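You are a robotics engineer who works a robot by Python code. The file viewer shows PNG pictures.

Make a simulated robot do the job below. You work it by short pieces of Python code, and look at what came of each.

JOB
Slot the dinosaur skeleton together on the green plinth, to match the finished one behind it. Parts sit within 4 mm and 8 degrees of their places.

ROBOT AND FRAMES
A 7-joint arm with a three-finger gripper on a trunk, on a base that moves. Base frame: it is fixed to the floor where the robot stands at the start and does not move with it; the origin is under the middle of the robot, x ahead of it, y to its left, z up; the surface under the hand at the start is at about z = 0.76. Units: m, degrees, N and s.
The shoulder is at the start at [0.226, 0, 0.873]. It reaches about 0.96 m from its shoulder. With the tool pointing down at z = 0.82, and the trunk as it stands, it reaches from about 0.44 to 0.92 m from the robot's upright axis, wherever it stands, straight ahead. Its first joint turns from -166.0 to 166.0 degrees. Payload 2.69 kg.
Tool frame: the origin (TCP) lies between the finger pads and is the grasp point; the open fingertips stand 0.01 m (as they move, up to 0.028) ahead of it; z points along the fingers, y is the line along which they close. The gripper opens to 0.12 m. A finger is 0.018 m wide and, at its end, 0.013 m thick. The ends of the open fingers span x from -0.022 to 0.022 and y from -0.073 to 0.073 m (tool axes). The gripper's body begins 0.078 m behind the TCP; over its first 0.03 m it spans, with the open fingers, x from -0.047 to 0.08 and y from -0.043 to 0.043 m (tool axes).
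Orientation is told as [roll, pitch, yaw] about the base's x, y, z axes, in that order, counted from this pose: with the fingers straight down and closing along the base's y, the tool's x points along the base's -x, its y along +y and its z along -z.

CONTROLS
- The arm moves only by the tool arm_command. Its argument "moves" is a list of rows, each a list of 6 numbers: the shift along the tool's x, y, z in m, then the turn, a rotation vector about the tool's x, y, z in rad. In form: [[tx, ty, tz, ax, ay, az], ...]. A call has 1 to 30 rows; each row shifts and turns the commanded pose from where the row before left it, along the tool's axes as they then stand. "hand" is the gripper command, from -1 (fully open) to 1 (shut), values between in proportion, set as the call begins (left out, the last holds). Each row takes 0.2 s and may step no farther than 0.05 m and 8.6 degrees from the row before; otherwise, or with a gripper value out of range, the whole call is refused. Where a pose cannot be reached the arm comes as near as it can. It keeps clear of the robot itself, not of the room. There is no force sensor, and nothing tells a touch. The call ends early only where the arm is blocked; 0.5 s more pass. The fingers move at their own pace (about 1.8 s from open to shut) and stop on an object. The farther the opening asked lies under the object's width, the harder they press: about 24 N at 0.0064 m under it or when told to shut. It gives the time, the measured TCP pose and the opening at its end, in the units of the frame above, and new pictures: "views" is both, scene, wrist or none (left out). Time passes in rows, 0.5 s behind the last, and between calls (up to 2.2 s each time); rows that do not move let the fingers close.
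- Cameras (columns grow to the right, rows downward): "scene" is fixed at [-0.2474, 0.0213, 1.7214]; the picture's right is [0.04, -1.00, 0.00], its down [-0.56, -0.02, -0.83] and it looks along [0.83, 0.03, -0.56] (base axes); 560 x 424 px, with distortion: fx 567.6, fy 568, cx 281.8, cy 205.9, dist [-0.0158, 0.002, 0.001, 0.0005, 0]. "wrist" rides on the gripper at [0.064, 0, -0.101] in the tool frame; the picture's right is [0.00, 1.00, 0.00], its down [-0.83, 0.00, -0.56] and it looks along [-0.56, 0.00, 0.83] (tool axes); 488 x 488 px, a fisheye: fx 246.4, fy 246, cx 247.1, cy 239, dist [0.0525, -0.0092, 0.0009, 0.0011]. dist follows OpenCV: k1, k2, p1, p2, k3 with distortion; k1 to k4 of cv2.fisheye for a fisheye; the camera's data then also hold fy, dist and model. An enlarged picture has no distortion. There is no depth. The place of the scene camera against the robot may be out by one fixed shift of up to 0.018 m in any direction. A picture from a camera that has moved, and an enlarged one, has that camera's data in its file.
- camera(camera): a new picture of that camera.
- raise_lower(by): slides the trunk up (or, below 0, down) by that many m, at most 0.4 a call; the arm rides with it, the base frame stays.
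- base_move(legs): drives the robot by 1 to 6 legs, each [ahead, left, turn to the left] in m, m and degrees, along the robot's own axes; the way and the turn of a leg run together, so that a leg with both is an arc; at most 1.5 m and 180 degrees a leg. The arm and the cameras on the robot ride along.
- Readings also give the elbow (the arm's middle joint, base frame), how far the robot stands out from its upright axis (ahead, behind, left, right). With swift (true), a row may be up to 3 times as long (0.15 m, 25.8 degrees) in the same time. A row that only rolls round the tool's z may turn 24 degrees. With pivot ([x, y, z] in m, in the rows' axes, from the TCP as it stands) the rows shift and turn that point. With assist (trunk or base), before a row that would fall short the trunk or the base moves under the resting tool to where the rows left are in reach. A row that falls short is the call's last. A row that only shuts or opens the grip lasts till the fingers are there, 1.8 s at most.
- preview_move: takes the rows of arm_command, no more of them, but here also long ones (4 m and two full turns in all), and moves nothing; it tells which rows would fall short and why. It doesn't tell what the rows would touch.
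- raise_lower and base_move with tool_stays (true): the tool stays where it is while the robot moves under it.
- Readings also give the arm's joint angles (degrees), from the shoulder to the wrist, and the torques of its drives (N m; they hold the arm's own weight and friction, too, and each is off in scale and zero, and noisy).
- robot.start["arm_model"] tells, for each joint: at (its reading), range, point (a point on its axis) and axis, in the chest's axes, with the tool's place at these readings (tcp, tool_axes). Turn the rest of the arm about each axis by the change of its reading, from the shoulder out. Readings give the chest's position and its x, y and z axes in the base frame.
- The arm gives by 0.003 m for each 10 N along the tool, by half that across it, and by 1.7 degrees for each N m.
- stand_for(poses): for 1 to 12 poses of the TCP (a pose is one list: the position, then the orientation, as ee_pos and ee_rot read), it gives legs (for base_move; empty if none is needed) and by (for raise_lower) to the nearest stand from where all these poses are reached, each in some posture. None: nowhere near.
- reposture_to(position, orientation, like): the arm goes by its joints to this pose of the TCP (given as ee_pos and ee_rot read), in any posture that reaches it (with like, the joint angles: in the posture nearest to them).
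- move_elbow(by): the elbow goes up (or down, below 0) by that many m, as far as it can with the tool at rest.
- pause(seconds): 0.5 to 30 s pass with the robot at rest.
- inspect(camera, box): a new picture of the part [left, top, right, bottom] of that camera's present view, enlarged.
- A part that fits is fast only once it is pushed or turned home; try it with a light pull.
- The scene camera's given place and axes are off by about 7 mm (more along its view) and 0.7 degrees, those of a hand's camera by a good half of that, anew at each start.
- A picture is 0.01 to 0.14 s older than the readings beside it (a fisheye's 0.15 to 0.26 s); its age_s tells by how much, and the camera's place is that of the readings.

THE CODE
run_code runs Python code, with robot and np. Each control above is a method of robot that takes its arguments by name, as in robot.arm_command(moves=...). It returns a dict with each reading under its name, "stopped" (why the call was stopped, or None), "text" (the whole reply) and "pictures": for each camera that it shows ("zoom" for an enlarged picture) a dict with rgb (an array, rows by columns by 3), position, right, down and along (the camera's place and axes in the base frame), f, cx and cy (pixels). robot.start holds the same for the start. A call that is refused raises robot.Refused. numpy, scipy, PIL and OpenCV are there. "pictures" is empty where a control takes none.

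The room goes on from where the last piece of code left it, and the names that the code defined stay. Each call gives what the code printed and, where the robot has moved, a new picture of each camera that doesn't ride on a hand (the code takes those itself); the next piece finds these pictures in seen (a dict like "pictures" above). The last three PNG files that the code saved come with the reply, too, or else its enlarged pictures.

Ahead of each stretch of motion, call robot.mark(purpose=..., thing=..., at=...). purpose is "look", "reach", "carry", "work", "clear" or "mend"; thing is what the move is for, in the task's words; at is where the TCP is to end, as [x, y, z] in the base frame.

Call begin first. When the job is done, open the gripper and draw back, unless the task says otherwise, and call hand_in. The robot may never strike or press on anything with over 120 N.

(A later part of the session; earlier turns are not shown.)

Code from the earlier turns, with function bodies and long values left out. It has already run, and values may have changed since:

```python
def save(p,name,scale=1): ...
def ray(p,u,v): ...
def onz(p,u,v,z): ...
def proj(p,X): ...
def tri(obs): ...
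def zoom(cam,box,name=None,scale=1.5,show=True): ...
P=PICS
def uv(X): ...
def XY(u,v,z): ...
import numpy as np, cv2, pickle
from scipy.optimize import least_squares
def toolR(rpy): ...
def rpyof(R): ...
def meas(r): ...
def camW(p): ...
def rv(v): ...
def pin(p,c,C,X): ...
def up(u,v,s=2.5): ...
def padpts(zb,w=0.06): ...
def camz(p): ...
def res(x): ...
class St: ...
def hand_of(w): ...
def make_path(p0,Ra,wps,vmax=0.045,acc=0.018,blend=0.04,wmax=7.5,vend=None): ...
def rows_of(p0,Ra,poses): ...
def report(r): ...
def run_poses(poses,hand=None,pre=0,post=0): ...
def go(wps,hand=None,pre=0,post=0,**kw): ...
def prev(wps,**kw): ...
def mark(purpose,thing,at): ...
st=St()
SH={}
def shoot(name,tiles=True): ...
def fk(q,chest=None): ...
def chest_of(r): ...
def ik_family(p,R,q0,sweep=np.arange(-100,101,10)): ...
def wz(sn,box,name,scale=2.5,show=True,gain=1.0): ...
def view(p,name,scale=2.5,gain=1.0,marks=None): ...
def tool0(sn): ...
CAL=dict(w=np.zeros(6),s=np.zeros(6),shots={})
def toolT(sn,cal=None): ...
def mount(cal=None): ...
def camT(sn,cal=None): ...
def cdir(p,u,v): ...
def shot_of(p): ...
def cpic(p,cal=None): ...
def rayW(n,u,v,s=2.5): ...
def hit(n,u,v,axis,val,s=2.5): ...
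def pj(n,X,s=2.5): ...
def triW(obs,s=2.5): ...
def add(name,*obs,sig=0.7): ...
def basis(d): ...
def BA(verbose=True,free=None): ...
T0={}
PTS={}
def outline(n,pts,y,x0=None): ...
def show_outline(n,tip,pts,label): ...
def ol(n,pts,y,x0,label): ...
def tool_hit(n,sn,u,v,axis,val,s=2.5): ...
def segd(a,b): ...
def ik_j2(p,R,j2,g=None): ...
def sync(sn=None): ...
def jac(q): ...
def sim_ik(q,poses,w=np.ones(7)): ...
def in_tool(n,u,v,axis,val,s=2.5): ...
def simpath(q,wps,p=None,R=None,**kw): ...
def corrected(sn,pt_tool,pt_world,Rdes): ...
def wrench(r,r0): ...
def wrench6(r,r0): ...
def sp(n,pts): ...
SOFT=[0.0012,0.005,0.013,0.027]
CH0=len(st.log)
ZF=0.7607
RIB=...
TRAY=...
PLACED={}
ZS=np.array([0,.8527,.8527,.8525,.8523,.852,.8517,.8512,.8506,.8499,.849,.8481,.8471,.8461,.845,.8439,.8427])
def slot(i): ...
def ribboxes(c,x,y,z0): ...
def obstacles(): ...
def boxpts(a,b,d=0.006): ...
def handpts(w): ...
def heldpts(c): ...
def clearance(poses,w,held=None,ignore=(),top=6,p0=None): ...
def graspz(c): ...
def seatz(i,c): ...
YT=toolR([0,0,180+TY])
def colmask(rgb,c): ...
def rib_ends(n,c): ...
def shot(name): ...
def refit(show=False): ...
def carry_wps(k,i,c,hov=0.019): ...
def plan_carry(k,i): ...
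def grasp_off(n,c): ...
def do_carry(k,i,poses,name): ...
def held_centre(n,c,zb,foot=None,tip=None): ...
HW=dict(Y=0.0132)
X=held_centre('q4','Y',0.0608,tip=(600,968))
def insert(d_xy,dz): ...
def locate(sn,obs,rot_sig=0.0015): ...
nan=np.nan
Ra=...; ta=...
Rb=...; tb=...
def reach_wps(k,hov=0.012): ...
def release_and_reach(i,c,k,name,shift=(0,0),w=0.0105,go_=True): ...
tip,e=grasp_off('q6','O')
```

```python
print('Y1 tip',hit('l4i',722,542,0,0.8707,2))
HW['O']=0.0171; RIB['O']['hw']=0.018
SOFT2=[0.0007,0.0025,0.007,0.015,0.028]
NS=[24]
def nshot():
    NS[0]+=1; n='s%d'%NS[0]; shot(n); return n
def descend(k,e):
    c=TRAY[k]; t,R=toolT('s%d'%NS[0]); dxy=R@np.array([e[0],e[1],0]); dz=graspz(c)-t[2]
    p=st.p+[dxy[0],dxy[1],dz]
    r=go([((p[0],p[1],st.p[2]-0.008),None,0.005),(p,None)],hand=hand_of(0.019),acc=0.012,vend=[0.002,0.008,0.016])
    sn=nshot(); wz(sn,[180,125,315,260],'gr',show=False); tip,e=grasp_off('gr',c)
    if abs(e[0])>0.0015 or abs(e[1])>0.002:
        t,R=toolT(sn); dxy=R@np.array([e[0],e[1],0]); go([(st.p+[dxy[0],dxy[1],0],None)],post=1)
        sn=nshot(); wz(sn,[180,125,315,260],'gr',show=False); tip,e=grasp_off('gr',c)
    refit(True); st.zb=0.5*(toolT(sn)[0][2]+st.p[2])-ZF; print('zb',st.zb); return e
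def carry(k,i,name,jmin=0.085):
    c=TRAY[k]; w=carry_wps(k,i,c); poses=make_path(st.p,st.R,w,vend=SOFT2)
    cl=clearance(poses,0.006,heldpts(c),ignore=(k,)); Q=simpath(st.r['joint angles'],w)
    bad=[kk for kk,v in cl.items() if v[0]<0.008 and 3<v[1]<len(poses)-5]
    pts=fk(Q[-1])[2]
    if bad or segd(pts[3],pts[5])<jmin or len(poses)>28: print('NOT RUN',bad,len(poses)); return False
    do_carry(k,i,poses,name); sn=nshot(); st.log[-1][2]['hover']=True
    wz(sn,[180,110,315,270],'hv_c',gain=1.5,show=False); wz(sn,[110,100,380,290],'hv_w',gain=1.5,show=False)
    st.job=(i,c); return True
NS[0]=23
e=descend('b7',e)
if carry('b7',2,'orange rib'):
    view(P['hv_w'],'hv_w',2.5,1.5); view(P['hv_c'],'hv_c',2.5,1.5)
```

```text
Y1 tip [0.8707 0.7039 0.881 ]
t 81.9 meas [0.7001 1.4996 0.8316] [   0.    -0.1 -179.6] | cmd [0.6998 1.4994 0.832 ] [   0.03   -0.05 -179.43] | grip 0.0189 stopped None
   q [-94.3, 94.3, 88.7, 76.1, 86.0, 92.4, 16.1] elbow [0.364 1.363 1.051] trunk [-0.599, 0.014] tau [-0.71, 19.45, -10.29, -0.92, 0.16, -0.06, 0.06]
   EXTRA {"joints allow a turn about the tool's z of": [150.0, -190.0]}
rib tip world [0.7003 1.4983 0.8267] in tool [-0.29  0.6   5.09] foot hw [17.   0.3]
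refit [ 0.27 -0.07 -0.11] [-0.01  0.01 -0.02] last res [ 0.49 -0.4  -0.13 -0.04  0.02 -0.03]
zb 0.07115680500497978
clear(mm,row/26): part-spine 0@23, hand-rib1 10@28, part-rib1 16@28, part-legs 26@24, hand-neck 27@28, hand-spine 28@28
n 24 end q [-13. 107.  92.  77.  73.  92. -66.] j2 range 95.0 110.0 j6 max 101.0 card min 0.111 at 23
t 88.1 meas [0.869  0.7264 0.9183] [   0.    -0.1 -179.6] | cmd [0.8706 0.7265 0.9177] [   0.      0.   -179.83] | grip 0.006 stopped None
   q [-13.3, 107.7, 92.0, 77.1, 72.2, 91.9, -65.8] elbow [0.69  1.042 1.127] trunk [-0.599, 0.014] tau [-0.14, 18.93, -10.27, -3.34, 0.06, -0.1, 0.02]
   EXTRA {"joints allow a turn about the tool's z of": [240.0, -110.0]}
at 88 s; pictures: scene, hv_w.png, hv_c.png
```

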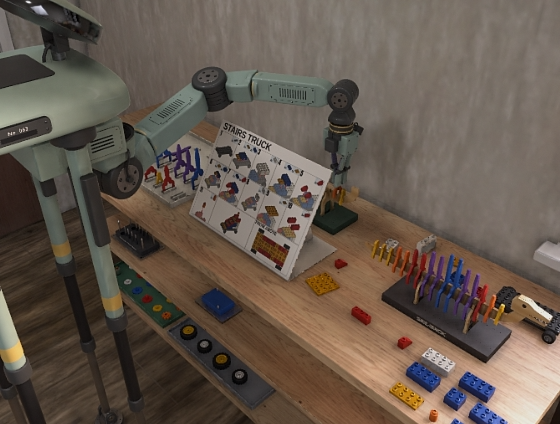

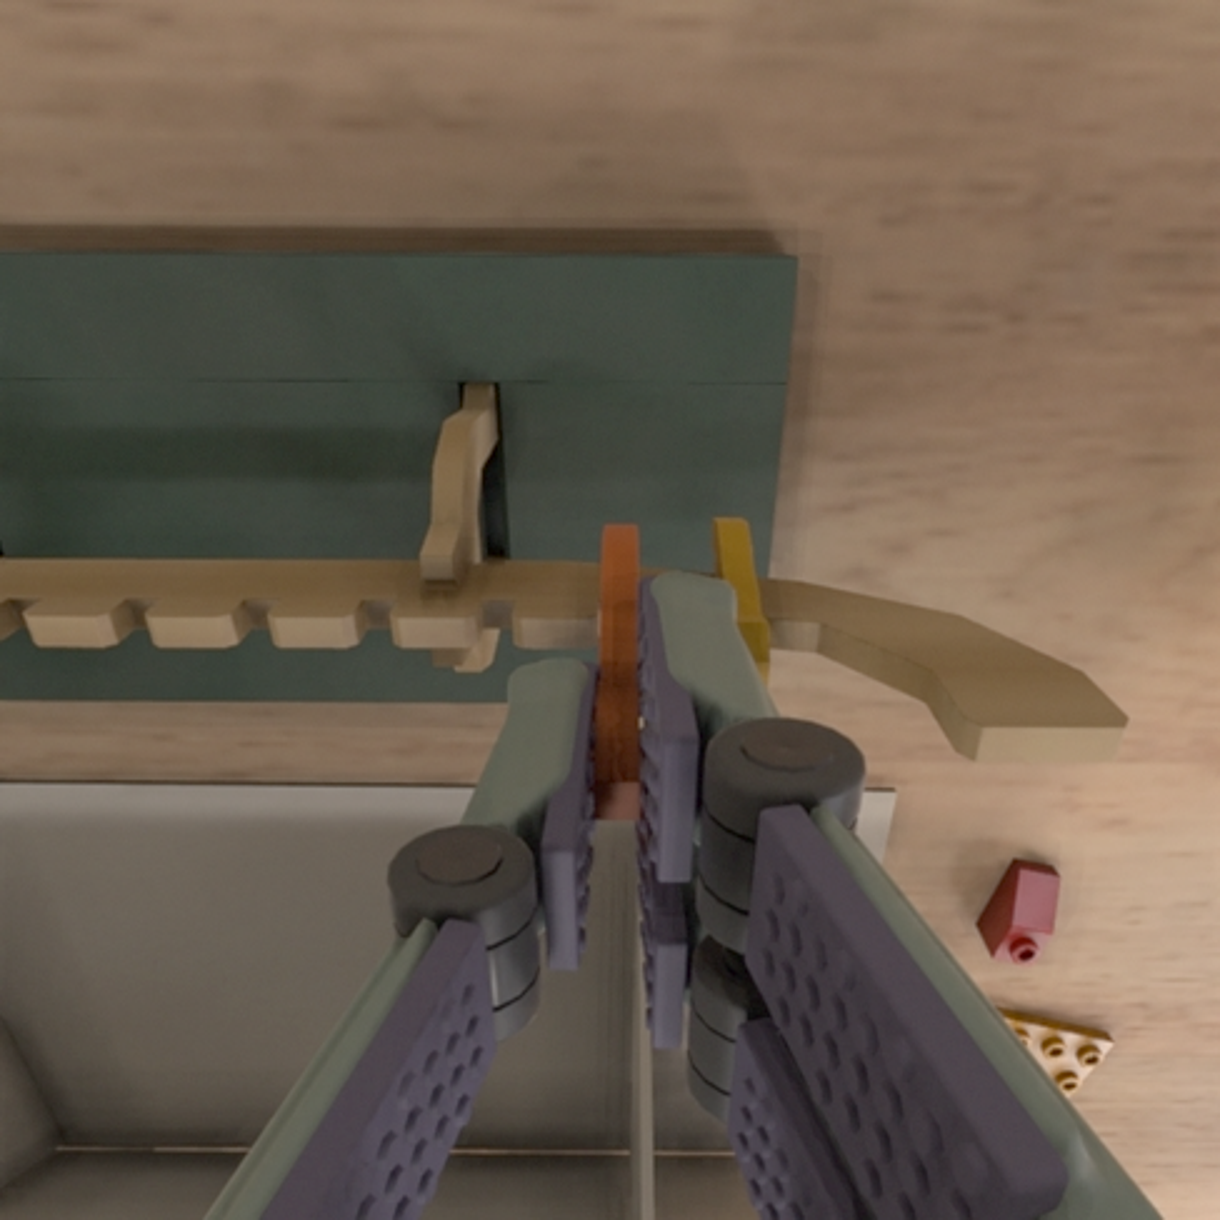

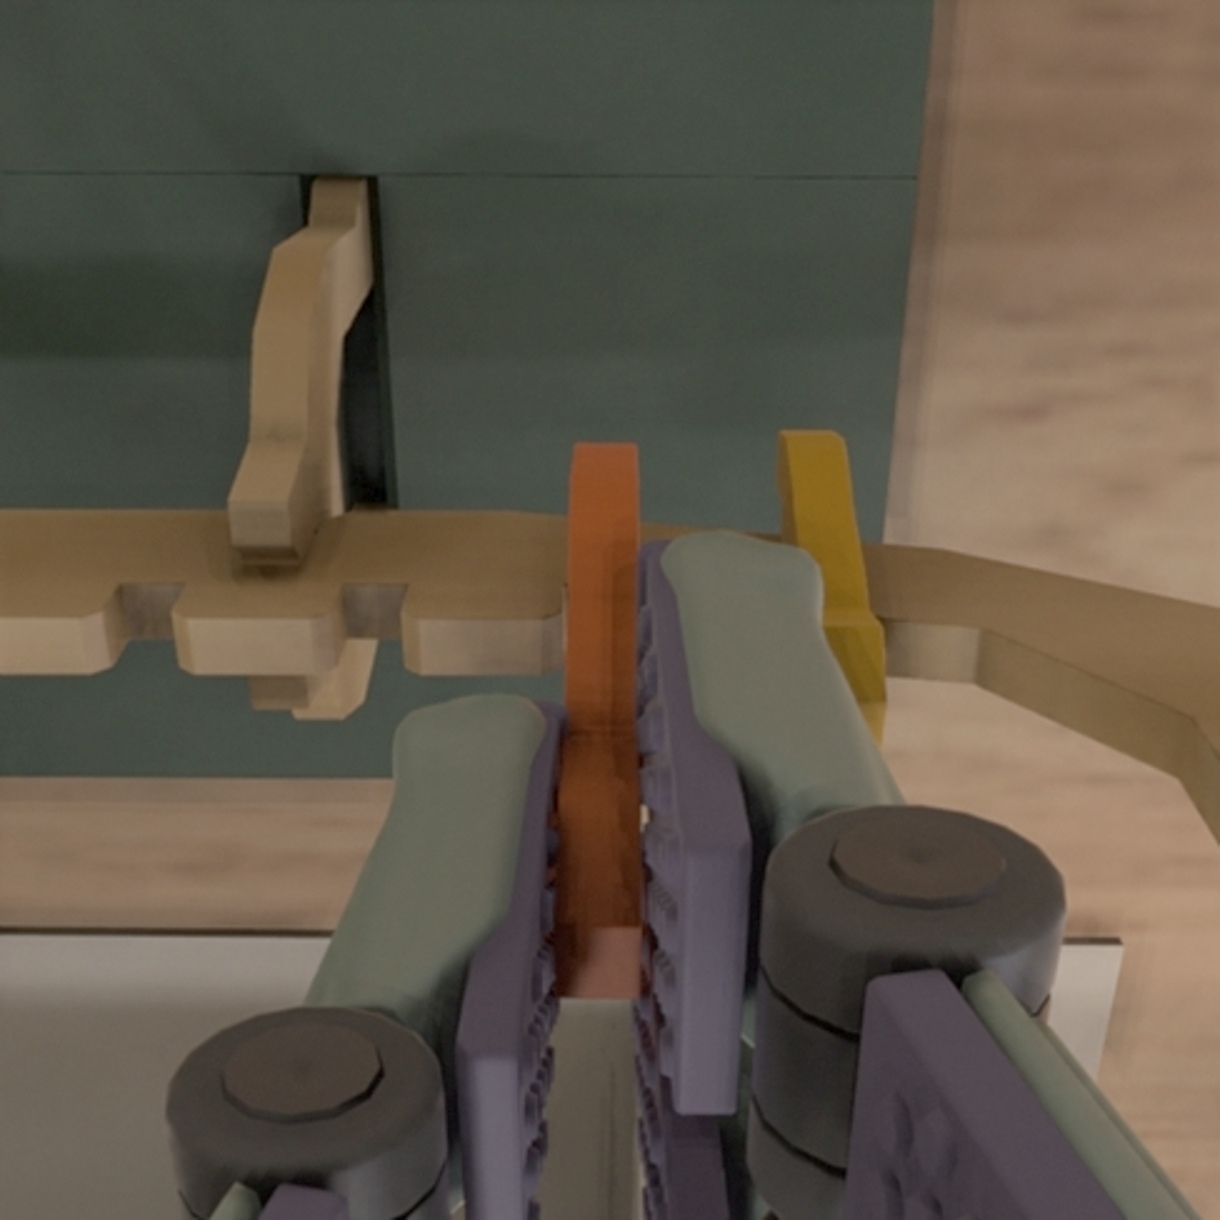

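```python
from scipy.ndimage import map_coordinates, gaussian_filter
def auto_locate(sn,names,verbose=True):
    FR,BR,BL,FL=[np.array(PTS[k]) for k in ('gFRt','gBRt','gBLt','gFLt')]
    for q in (FR,BR,BL,FL): q[2]=0.779
    S1=np.array([0.9004,0.687,0.779]); S2=np.array([0.8993,0.9664,0.779]); cen=0.5*(FR+BL)
    lines=[('e',FR,FL),('e',FR,BR),('e',FL,BL),('s',S1,S2)]
    CAL['shots'][sn]=np.zeros(6)
    for it in range(2):
        ob=[]
        for n in names:
            p=P[n]; im=gaussian_filter(p['rgb'].astype(float),(0.6,0.6,0)); gr=(im[...,1]-im[...,0])/(im.sum(2)+10); lum=im.sum(2); cp=cpic(p); cam=cp['position']
            for li,(kind,A,B) in enumerate(lines):
                dv=(B-A)/np.linalg.norm(B-A); nv=np.array([-dv[1],dv[0],0]); nv*=np.sign(nv@(A-cen)) if kind=='e' else 1
                if kind=='e' and nv@(cam-A)>-0.004: continue   # a side face would show
                for s in np.linspace(0.03,0.97,60):
                    X=A+(B-A)*s; w=np.arange(-0.004,0.00401,0.0001); Q=X+w[:,None]*nv; uv=proj(cp,Q)
                    if uv.min()<3 or uv.max()>484 or ((Q-cam)@cp['along']).min()<0: continue
                    g=map_coordinates(gr,uv[:,::-1].T,order=1); L=map_coordinates(lum,uv[:,::-1].T,order=1)
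                    if kind=='e':
                        if not(g[:8].min()>0.02 and g[-8:].max()<-0.04 and g[-8:].min()>-0.16 and L[-8:].mean()>1.3*L[:8].mean()): continue
                        d_=np.gradient(L); j=np.argmax(d_); a=slice(max(j-6,0),j+7); ww=np.clip(d_[a],0,None)**2; off=(ww*w[a]).sum()/ww.sum()
                    else:
                        if not(g[:10].min()>0.02 and g[-10:].min()>0.02): continue
                        d_=np.median(L)-L; j=np.argmax(d_)
                        if d_[j]<0.07*np.median(L) or j<6 or j>74 or np.ptp(np.r_[L[:j-5][-12:],L[j+6:][:12]])>d_[j]*0.9: continue
                        a=slice(j-5,j+6); ww=np.clip(d_[a],0,None)**2; off=(ww*w[a]).sum()/ww.sum()
                    u,v=proj(cp,X+off*nv)[0]; ob.append((li,cdir(p,u,v),A,nv))
        li=np.array([o[0] for o in ob]); Dd=np.array([o[1] for o in ob]); As=np.array([o[2] for o in ob]); Ns=np.array([o[3] for o in ob]); cnt=np.bincount(li,minlength=4)
        wgt=1/np.sqrt(np.maximum(cnt[li]/4,1))
        def f(x):
            CAL['shots'][sn]=x; c,C=camT(sn); d_=Dd@C.T; H=c+d_*((0.779-c[2])/d_[:,2])[:,None]
            e=((H-As)*Ns).sum(1)/0.00015; e=e/np.sqrt(np.sqrt(1+(e/3)**2)) if it else e
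            return np.r_[e*wgt,x[:3]/0.0009,x[3:]/0.0016]
        s=least_squares(f,CAL['shots'][sn],x_scale=0.001); f(s.x)
    t,R=toolT(sn)
    if verbose: print(sn,'n',cnt,'d',(s.x[:3]*1000).round(2),np.degrees(s.x[3:]).round(2),'rms',(np.std(s.fun[:-6]/wgt)*0.15).round(2),'->',t.round(4),rpyof(R).round(2))
    return t,R
auto_locate('s21',['q3','q4']); auto_locate('s22',['q5'])
sn='s%d'%NS[0]; t,R=auto_locate(sn,['hv_c','hv_w']); print('cmd',st.p,'err',(t-st.p)*1000)
def spine_off(picks):
    out=[]
    for n,i,pts in picks:
        h=np.array([hit(n,u,v,2,ZS[i]) for u,v in pts]); dd=h.mean(0)-[0.003,0,0]-slot(i); out.append(dd); print('slot',i,'d',(dd*1000).round(2)[:2],'w',(abs(h[0,1]-h[-1,1])*1000).round(1))
    return np.mean(out,0)
X=held_centre('hv_c','O',st.zb,tip=(598,998)); dd=spine_off([('hv_c',3,((342,584),(409,584))),('hv_c',4,((119,583),(186,583)))])
print('to go',(slot(2)+dd-t-R@X)*1000)
```

```text
s21 n [54 58  0 27] d [ 0.16  1.16 -1.37] [-0.01 -0.02 -0.04] rms 0.24 -> [0.8702 0.7037 0.9114] [   0.01    0.14 -179.43]
s22 n [24 33  0 21] d [-1.08  0.3  -1.81] [-0.04 -0.01 -0.04] rms 0.38 -> [0.8716 0.7059 0.8933] [  -0.08    0.19 -179.44]
s25 n [44 61  0 30] d [-0.44 -0.11 -1.16] [-0.04 -0.01 -0.05] rms 0.13 -> [0.8702 0.7261 0.9177] [   0.09   -0.11 -179.48]
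cmd [0.8706 0.7265 0.9177] err [-0.4361 -0.3877 -0.0393]
px foot [605. 445.] tip [598. 998.] | foot [-1.02  0.06 71.16] tip [-1.35 -0.07  5.16]
slot 3 d [ 0.51 -0.08] w 6.6
slot 4 d [ 0.38 -0.13] w 6.6
to go [  2.119    0.3699 -18.8064]
at 88 s; pictures: none, as the robot has not moved
```

```python
def held_centre(n,c,zb0,foot=None,tip=None):
    (ua,va),(ub,vb)=rib_ends(n,c); c0,C0=mount()
    if foot: ua,va=up(*foot)
    if tip: ub,vb=up(*tip)
    def h(u,v,z): dd=C0@cdir(P[n],u,v); return c0+dd*(z-c0[2])/dd[2]
    def FT(zb): return h(ua,va,zb)-[HW[c],0,0],h(ub,vb,zb-RIB[c]['h'])+[0.00325,0,0]
    s=least_squares(lambda z:[(FT(z[0])[0][0]-FT(z[0])[1][0])/0.0003,(z[0]-zb0)/0.0007],[zb0],x_scale=0.001); F,T=FT(s.x[0])
    a=RIB[c]['s']/RIB[c]['h']; X=F*(1-a)+T*a
    print('px foot',np.round((np.array([ua,va])+.5)*2.5),'tip',np.round((np.array([ub,vb])+.5)*2.5),'| foot',(F*1000).round(2),'tip',(T*1000).round(2)); return X
for j,(p,R_,r_) in enumerate(st.log):
    if j>=CH0 and 'avg' in r_: print(j,p.round(3),((r_['avg'][0]-p)*1000).round(1),'hover' if r_.get('hover') else '', 'contact' if r_.get('contact') else '')
X=held_centre('hv_c','O',st.zb,tip=(598,998)); togo=slot(2)+dd-t-R@X; print('to go',togo*1000)
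st.log[-1][2]['avg']=(t,R)
def insert_check(togo,creep=(0,0),above=0.001,picks=None):
    i,c=st.job; t0,R0=toolT('s%d'%NS[0])
    r=insert((togo[0]-creep[0],togo[1]-creep[1]),-togo[2]-above)
    sn=nshot(); wz(sn,[110,100,380,290],'in_w',gain=1.5,show=False); wz(sn,[180,110,315,270],'in_c',gain=1.5,show=False)
    t1,R1=auto_locate(sn,['in_c','in_w']); st.log[-1][2]['avg']=(t1,R1)
    st.miss=(t1+R1@X-t0-R0@X)-togo; print('rib against the slot as it stood (mm)',(st.miss*1000).round(2),'cmd err',((t1-st.p)*1000).round(2))
insert_check(togo,creep=(0.0003,0.0005))
view(P['in_c'],'in_c',2,1.5)
zoom('scene',[305,160,365,205],'sc',2,show=False); view(P['sc'],'sc',2,1.4)
```

```text
23 [0.617 1.155 0.821] [0.4 0.  1.1]  
24 [0.871 0.705 0.912] [-0.5 -1.5 -0.5]  contact
25 [0.872 0.705 0.894] [0.1 0.1 0. ]  
27 [0.699 1.501 0.866] [-0.5 -0.1 -0.2]  
28 [0.7   1.499 0.832] [ 0.5 -0.4 -0.1]  
29 [0.871 0.726 0.918] [-0.  -0.3  1.1] hover 
px foot [605. 445.] tip [598. 998.] | foot [-0.92  0.06 70.78] tip [-1.1  -0.07  4.78]
to go [  1.9575   0.3704 -19.1813]
t 89.7 meas [0.8719 0.726  0.9007] [   0.    -0.1 -179.6] | cmd [0.8723 0.7264 0.8995] [   0.      0.   -179.83] | grip 0.006 stopped None
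   q [-13.4, 106.5, 93.1, 77.8, 73.2, 90.4, -66.0] elbow [0.691 1.04  1.122] trunk [-0.599, 0.014] tau [-0.44, 19.43, -10.17, -3.31, 0.09, -0.12, 0.04]
   EXTRA {"joints allow a turn about the tool's z of": [240.0, -110.0]}
force [ 0.1 -0.6 -0.7]
s26 n [41 64  0 30] d [-0.75 -0.17 -0.85] [0.   0.   0.01] rms 0.19 -> [0.8715 0.7266 0.9003] [   0.07   -0.07 -179.46]
rib against the slot as it stood (mm) [-0.63  0.11  1.81] cmd err [-0.8   0.21  0.77]
at 90 s; pictures: scene, in_c.png, sc.png
```

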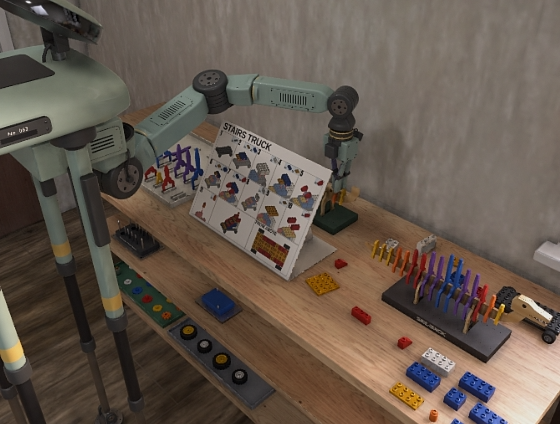

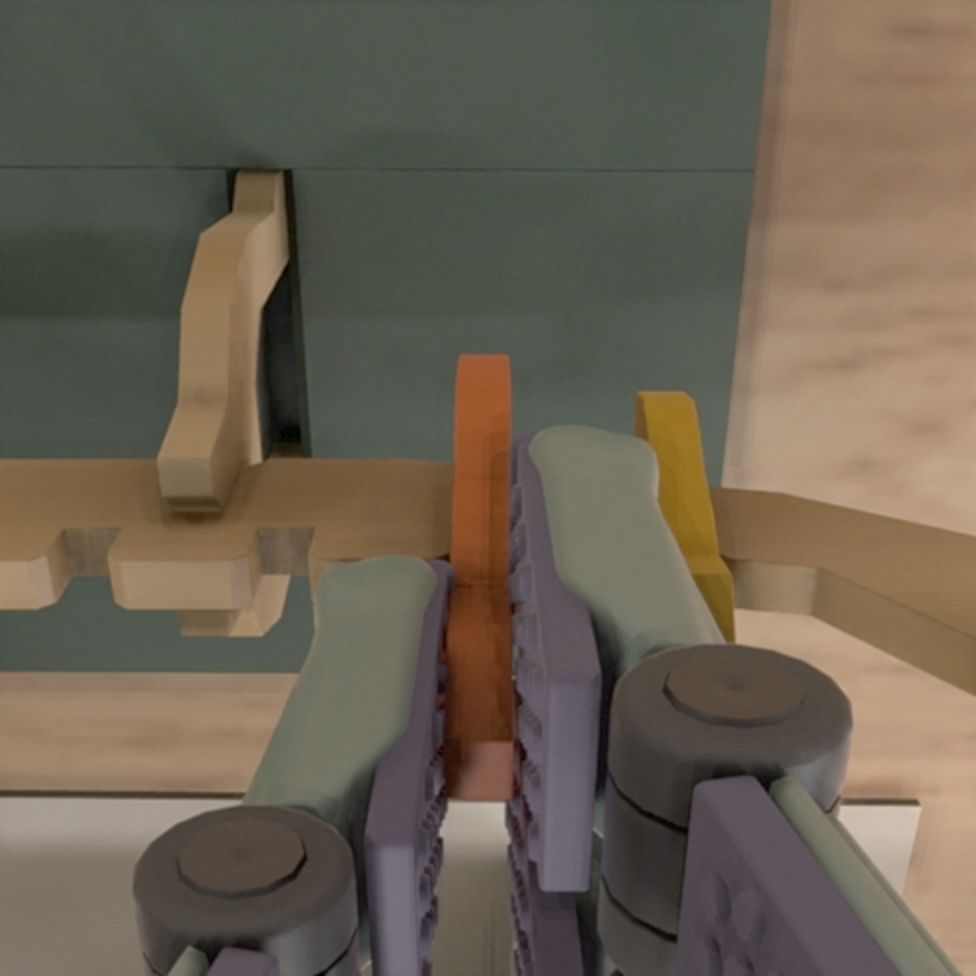

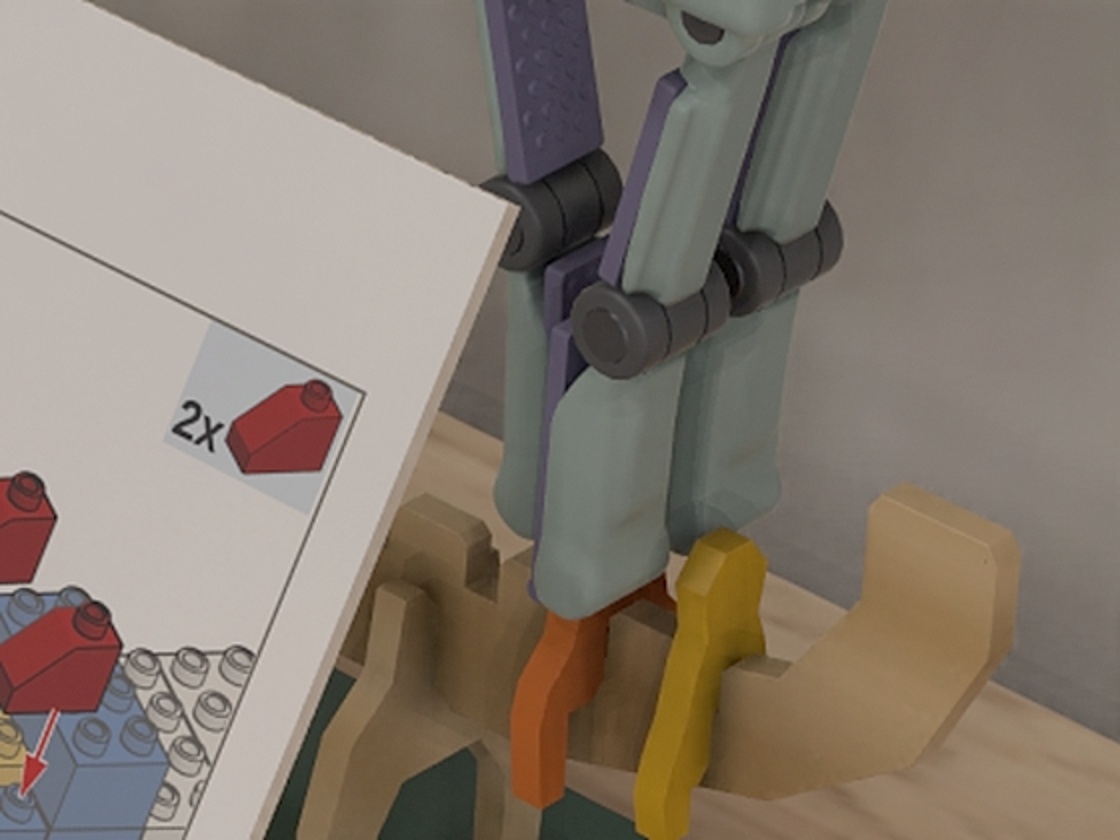

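```python
def spine_off(picks,s=2.5):
    out=[]
    for n,i,pts in picks:
        h=np.array([hit(n,u,v,2,ZS[i],s) for u,v in pts]); dd=h.mean(0)-[0.003,0,0]-slot(i); out.append(dd); print('slot',i,'d',(dd*1000).round(2)[:2],'w',(abs(h[0,1]-h[-1,1])*1000).round(1))
    return np.mean(out,0)
d2=spine_off([('in_c',3,((256,528),(315,528))),('in_c',4,((63,528),(122,528)))],2)
t,R=toolT('s%d'%NS[0]); print('rib - spine now',(t+R@X-slot(2)-d2)*1000)
RIB['O']['s']=0.026
r=release_and_reach(2,'O','f1',('orange rib','red rib'),shift=(0,0.0006),w=0.0102)
def at_hover(k):
    sn=nshot(); refit(True); wz(sn,[180,110,315,245],'th',show=False); return grasp_off('th',TRAY[k])[1]
e=at_hover('f1'); view(P['th'],'th',1.5,1.3)
zoom('scene',[305,160,365,205],'sc',2,show=False); view(P['sc'],'sc',2,1.4)
```

```text
slot 3 d [1.14 0.12] w 6.6
slot 4 d [ 0.89 -0.09] w 6.7
rib - spine now [-1.1947 -0.0171  1.8069]
clear(mm,row/20): hand-rib1 1@0, hand-spine 10@0, hand-f1 12@22, hand-legs 23@0, hand-neck 24@0
t 90.4 meas [0.8719 0.726  0.9008] [   0.1   -0.  -179.8] | cmd [0.8723 0.727  0.8995] [   0.      0.   -179.83] | grip 0.0098 stopped None
   q [-13.4, 106.5, 93.1, 77.8, 73.2, 90.4, -65.8] elbow [0.695 1.04  1.119] trunk [-0.599, 0.014] tau [-0.55, 19.81, -10.26, -2.88, 0.1, -0.05, 0.05]
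   EXTRA {"joints allow a turn about the tool's z of": [240.0, -110.0]}
t 94.7 meas [0.6166 1.2067 0.8924] [   0.1   -0.1 -179.8] | cmd [0.6171 1.2049 0.8922] [   0.      0.   -179.55] | grip 0.0098 stopped None
   q [-106.7, 101.1, 75.5, 132.5, 71.9, 92.9, -29.5] elbow [0.286 1.35  1.097] trunk [-0.599, 0.014] tau [-0.41, 11.03, -8.61, -3.47, 0.16, -0.11, 0.11]
   EXTRA {"joints allow a turn about the tool's z of": [200.0, -70.0]}
refit [ 0.    0.2  -0.02] [-0.02  0.01 -0.03] last res [ 0.53  1.07 -0.42 -0.05  0.11 -0.07]
rib tip world [0.6189 1.2058 0.8522] in tool [ 1.33  0.32 39.56] foot hw [18.9  0.3]
at 95 s; pictures: scene, th.png, sc.png
```

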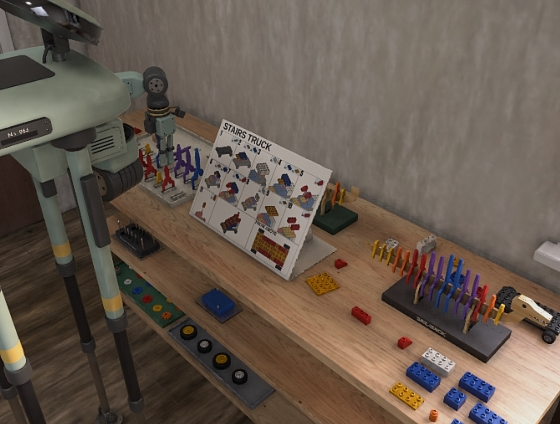

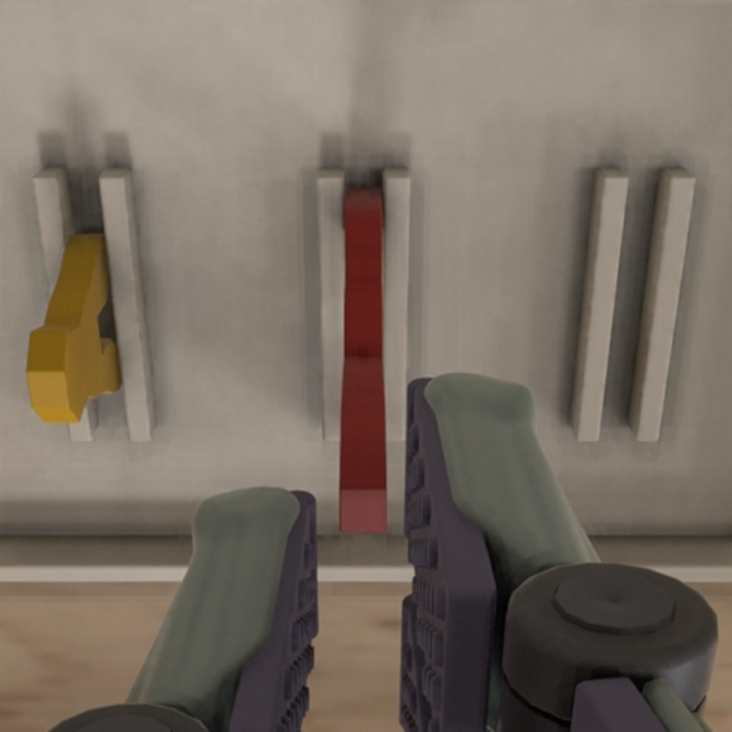

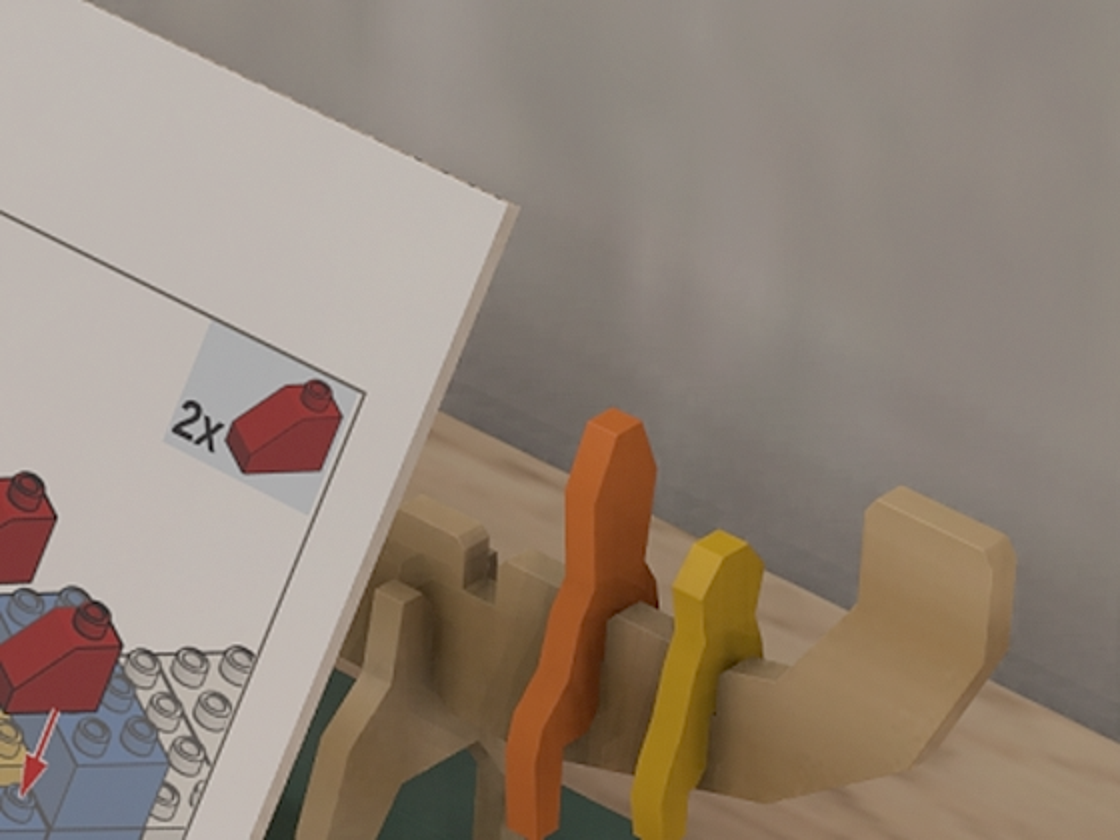

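```python
print('O tip',hit('sc',616,420,0,0.8707,2),hit('sc',616,420,1,0.7265,2),'Y tip',hit('sc',722,542,0,0.8707,2))
print('O foot before',hit('sc',540,808,1,0.7236,2),'outer',hit('sc',565,797,1,0.7236,2))
zoom('scene',[312,172,352,212],'sd',2,show=False); view(P['sd'],'sd',2,1.4)
print('model O foot',hit('n3',270,765,1,0.185),hit('n3',298,722,1,0.185),'tip',hit('n3',401,354,1,0.188),'Y foot',hit('n3',432,793,1,0.163),'tip',hit('n3',528,495,1,0.166))
print('tray O',np.round([hit('t1',u,v,1,PTS['f8'][1]-0.003)[[0,2]]-[PTS['f8'][0],ZF] for u,v in ((309,342),(338,527),(365,518),(362,378),(285,590))],4))
```

```text
O tip [0.8707 0.7258 0.8927] [0.8716 0.7265 0.892 ] Y tip [0.8707 0.7039 0.881 ]
O foot before [0.856  0.7236 0.8309] outer [0.8618 0.7236 0.8302]
model O foot [0.7422 0.185  0.8265] [0.7484 0.185  0.8307] tip [0.7572 0.188  0.8944] Y foot [0.7449 0.163  0.8349] tip [0.7576 0.166  0.8821]
tray O [[-0.0016  0.0662]
 [-0.0026  0.0253]
 [ 0.0035  0.0251]
 [ 0.0082  0.0549]
 [-0.0162  0.016 ]]
at 95 s; pictures: sd.png
```

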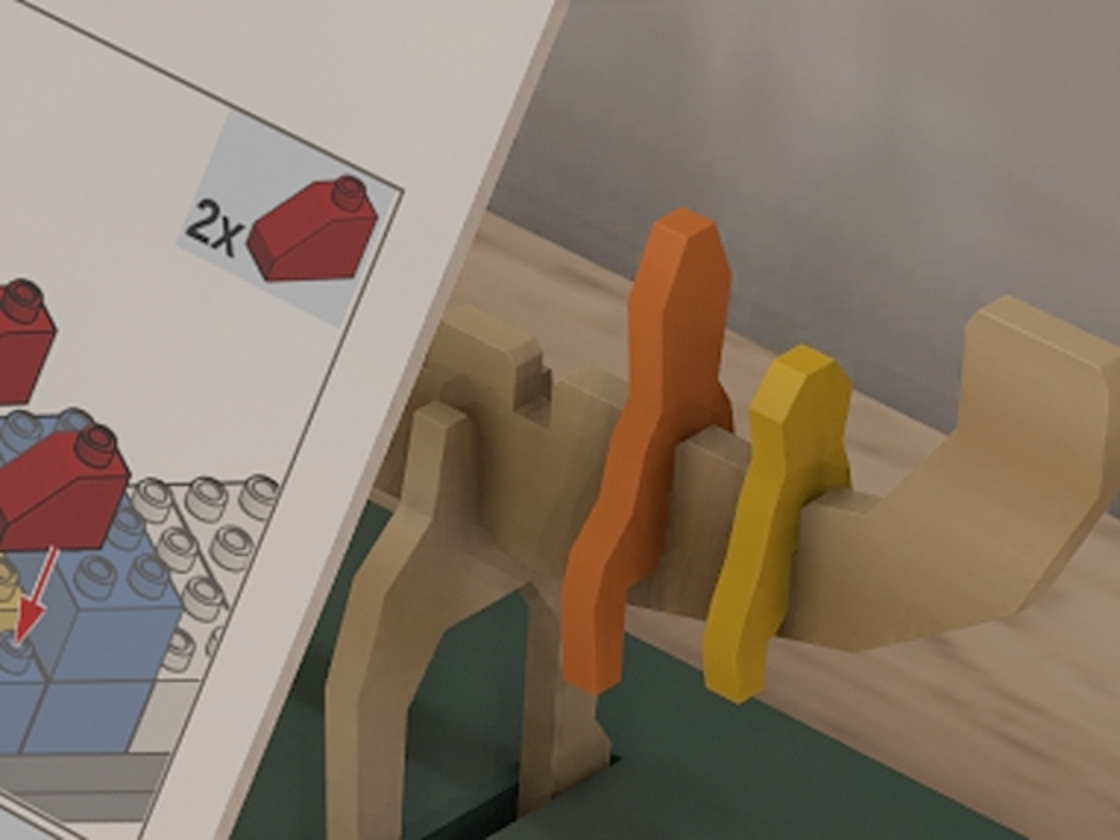

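```python
print('red foot',hit('th',363,187,2,ZF,1.5)-hit('th',363,531,2,ZF+0.0915,1.5)-[0.00325,0,0])
RIB['O']['s']=0.026; ZF_H=0.001
e=descend('f1',e); st.zb-=ZF_H; view(P['gr'],'gr',2,1.5)
if carry('f1',3,'red rib'):
    view(P['hv_c'],'hv_c',2.5,1.5); t,R=auto_locate('s%d'%NS[0],['hv_c','hv_w']); st.log[-1][2]['avg']=(t,R); print('err',(t-st.p)*1000)
```

```text
red foot [ 0.0197  0.0004 -0.0915]
t 96.0 meas [0.6189 1.2035 0.8508] [   0.     0.  -179.6] | cmd [0.6185 1.2048 0.8516] [   0.02   -0.01 -179.58] | grip 0.0189 stopped None
   q [-106.3, 98.8, 81.6, 134.3, 77.8, 89.8, -30.6] elbow [0.289 1.357 1.081] trunk [-0.599, 0.014] tau [0.53, 11.65, -9.2, -3.11, 0.0, -0.01, 0.08]
   EXTRA {"joints allow a turn about the tool's z of": [200.0, -120.0]}
rib tip world [0.6185 1.2052 0.8522] in tool [-0.62 -1.01 -1.45] foot hw [19.3  0.5]
refit [ 0.06 -0.06 -0.13] [-0.   -0.02  0.  ] last res [ 0.56 -0.52 -0.73  0.    0.02  0.13]
zb 0.0904185246796877
clear(mm,row/23): part-spine 0@20, part-legs 4@20, hand-rib2 7@25, part-rib2 16@25, part-b0 27@8, part-traywall 28@0
n 21 end q [-16. 112.  96.  79.  67.  89. -63.] j2 range 100.0 117.0 j6 max 101.0 card min 0.136 at 20
t 101.6 meas [0.8691 0.7503 0.9276] [   0.     0.  -179.6] | cmd [0.8705 0.7485 0.927 ] [   0.      0.   -179.83] | grip 0.0059 stopped None
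   q [-16.7, 110.5, 93.1, 79.3, 69.3, 90.7, -64.2] elbow [0.685 1.059 1.146] trunk [-0.599, 0.014] tau [-0.88, 18.37, -10.31, -3.8, 0.13, -0.13, -0.01]
   EXTRA {"joints allow a turn about the tool's z of": [230.0, -110.0]}
s29 n [51 59  0 38] d [ 0.66 -1.41 -0.75] [-0.04 -0.03  0.01] rms 0.18 -> [0.8707 0.7491 0.9275] [   0.09   -0.01 -179.49]
err [0.1575 0.628  0.5269]
at 102 s; pictures: scene, gr.png, hv_c.png
```

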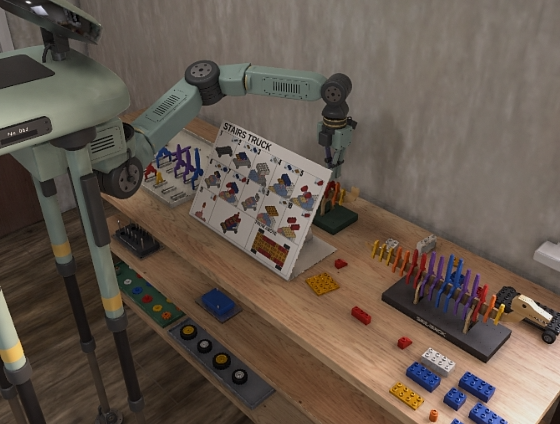

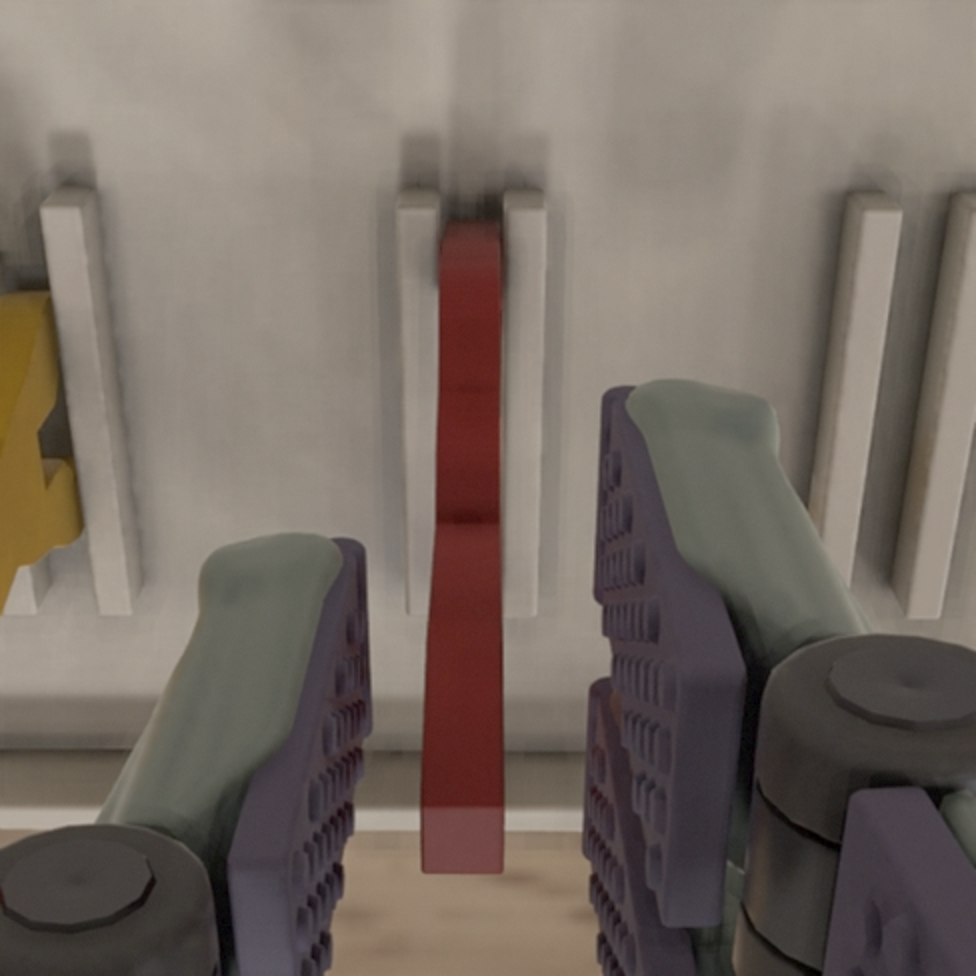

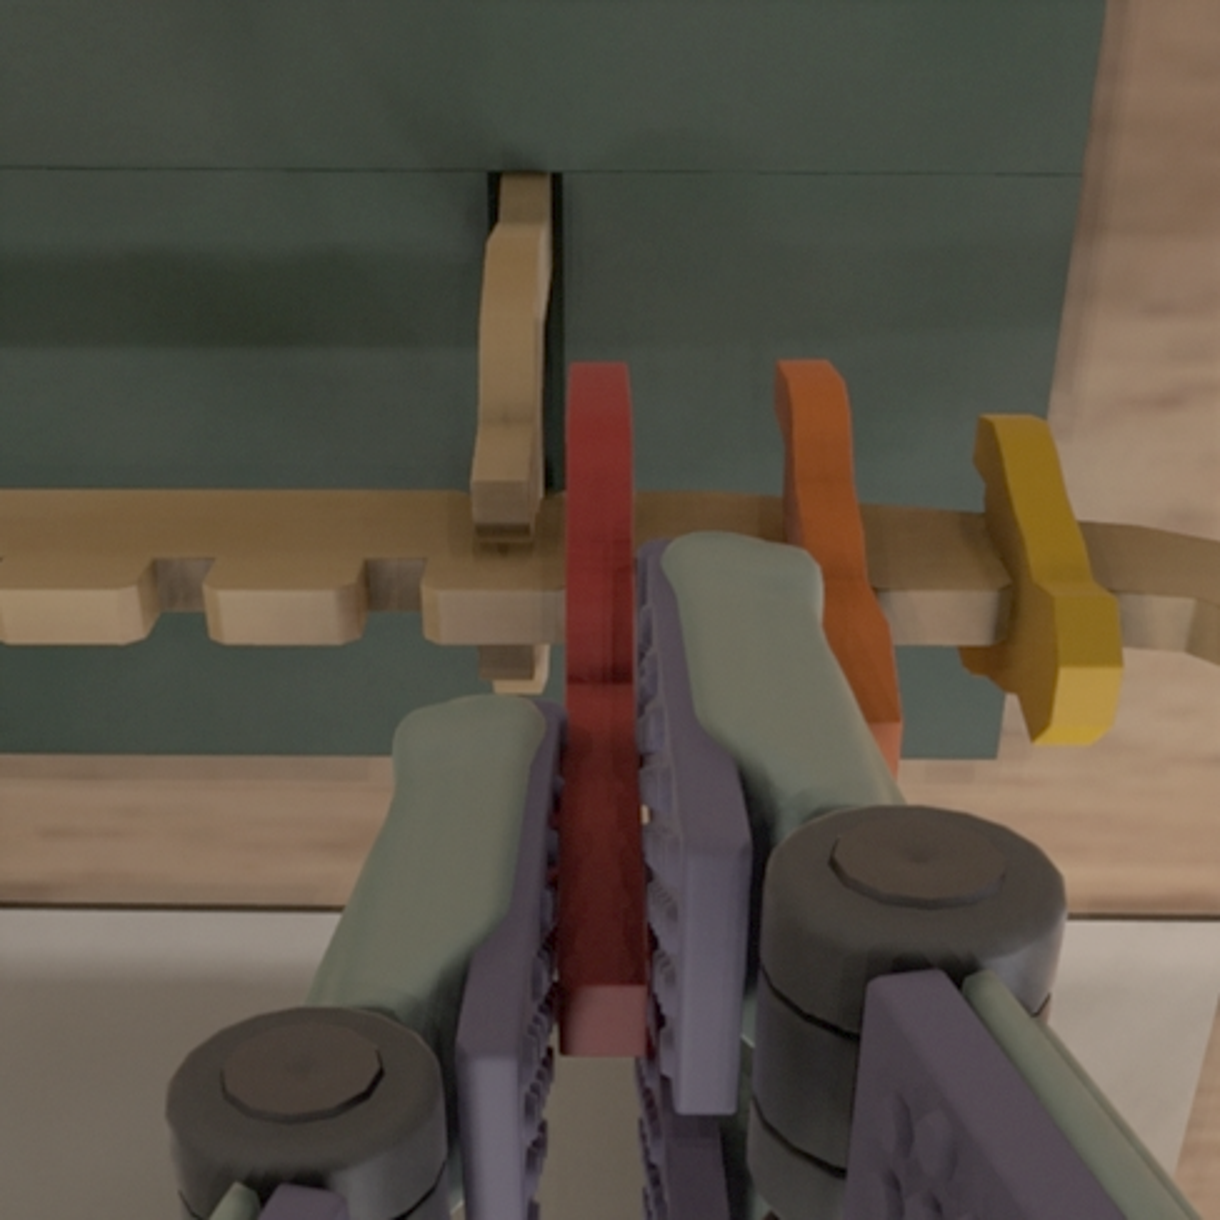

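```python
def rail_hw(n,near,far,foot,tipfar,c,s):
    f=lambda z: hit(n,*near,2,z+0.008,s)[0]-hit(n,*far,2,z+0.008,s)[0]-0.0478
    z=least_squares(lambda q:[f(q[0])/0.00015,(q[0]-ZF)/0.001],[ZF],x_scale=0.001).x[0]
    cx=0.5*(hit(n,*near,2,z+0.008,s)[0]+hit(n,*far,2,z+0.008,s)[0]); print(c,'floor',z.round(4),'hw',((hit(n,*foot,2,z,s)[0]-cx)*1000).round(2),'tip',((hit(n,*tipfar,2,z+RIB[c]['h'],s)[0]-cx)*1000).round(2))
rail_hw('gr',(418,208),(428,614),(470,223),(462,874),'R',2); rail_hw('q6',(553,343),(558,829),(615,403),(617,895),'O',2.5); rail_hw('q1',(541,369),(548,935),(617,484),(617,982),'Y',2.5)
```

```text
R floor 0.759 hw 20.45 tip -3.63
O floor 0.7614 hw 16.92 tip -3.16
Y floor 0.7607 hw 12.79 tip -3.5
at 102 s; pictures: none, as the robot has not moved
```

```python
HW.update(Y=0.0128,O=0.017,R=0.0204); XB=0.0006
def aim(picks,tip=None,foot=None):
    global X,dd
    i,c=st.job; t,R=toolT('s%d'%NS[0]); X=held_centre('hv_c',c,st.zb,tip=tip,foot=foot)+[XB,0,0]; dd=spine_off(picks)
    togo=slot(i)+dd-t-R@X; print('to go',(togo*1000).round(2),'hover err',((t-st.p)*1000).round(2)); return togo
togo=aim([('hv_c',4,((365,559),(428,559))),('hv_c',5,((155,558),(217,558)))],tip=(601,1056),foot=(598,363))
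assert np.abs(togo[:2]).max()<0.003
insert_check(togo,creep=(0,0),above=0.0005)
view(P['in_c'],'in_c',2.5,1.5)
zoom('scene',[305,160,365,205],'sc',2,show=False); view(P['sc'],'sc',2,1.4)
```

```text
px foot [598. 364.] tip [ 602. 1056.] | foot [-0.95 -0.67 89.12] tip [-1.07  0.19 -2.38]
slot 4 d [ 0.22 -0.02] w 6.5
slot 5 d [ 0.07 -0.18] w 6.4
to go [  0.39  -0.98 -20.91] hover err [0.16 0.63 0.53]
t 103.2 meas [0.8706 0.747  0.9072] [   0.     0.  -179.6] | cmd [0.8709 0.7475 0.9066] [   0.      0.   -179.83] | grip 0.0059 stopped None
   q [-16.6, 109.0, 94.4, 80.2, 70.5, 89.0, -64.8] elbow [0.684 1.058 1.135] trunk [-0.599, 0.014] tau [-0.43, 18.56, -10.74, -3.7, -0.07, -0.06, 0.05]
   EXTRA {"joints allow a turn about the tool's z of": [240.0, -110.0]}
force [ 0.7  0.4 -0.7]
s30 n [42 60  0 40] d [-0.92 -0.43  0.06] [-0.01  0.02  0.  ] rms 0.15 -> [0.8709 0.7472 0.9073] [   0.05   -0.05 -179.44]
rib against the slot as it stood (mm) [-0.22 -0.94  0.66] cmd err [-0.02 -0.34  0.69]
at 103 s; pictures: scene, in_c.png, sc.png
```

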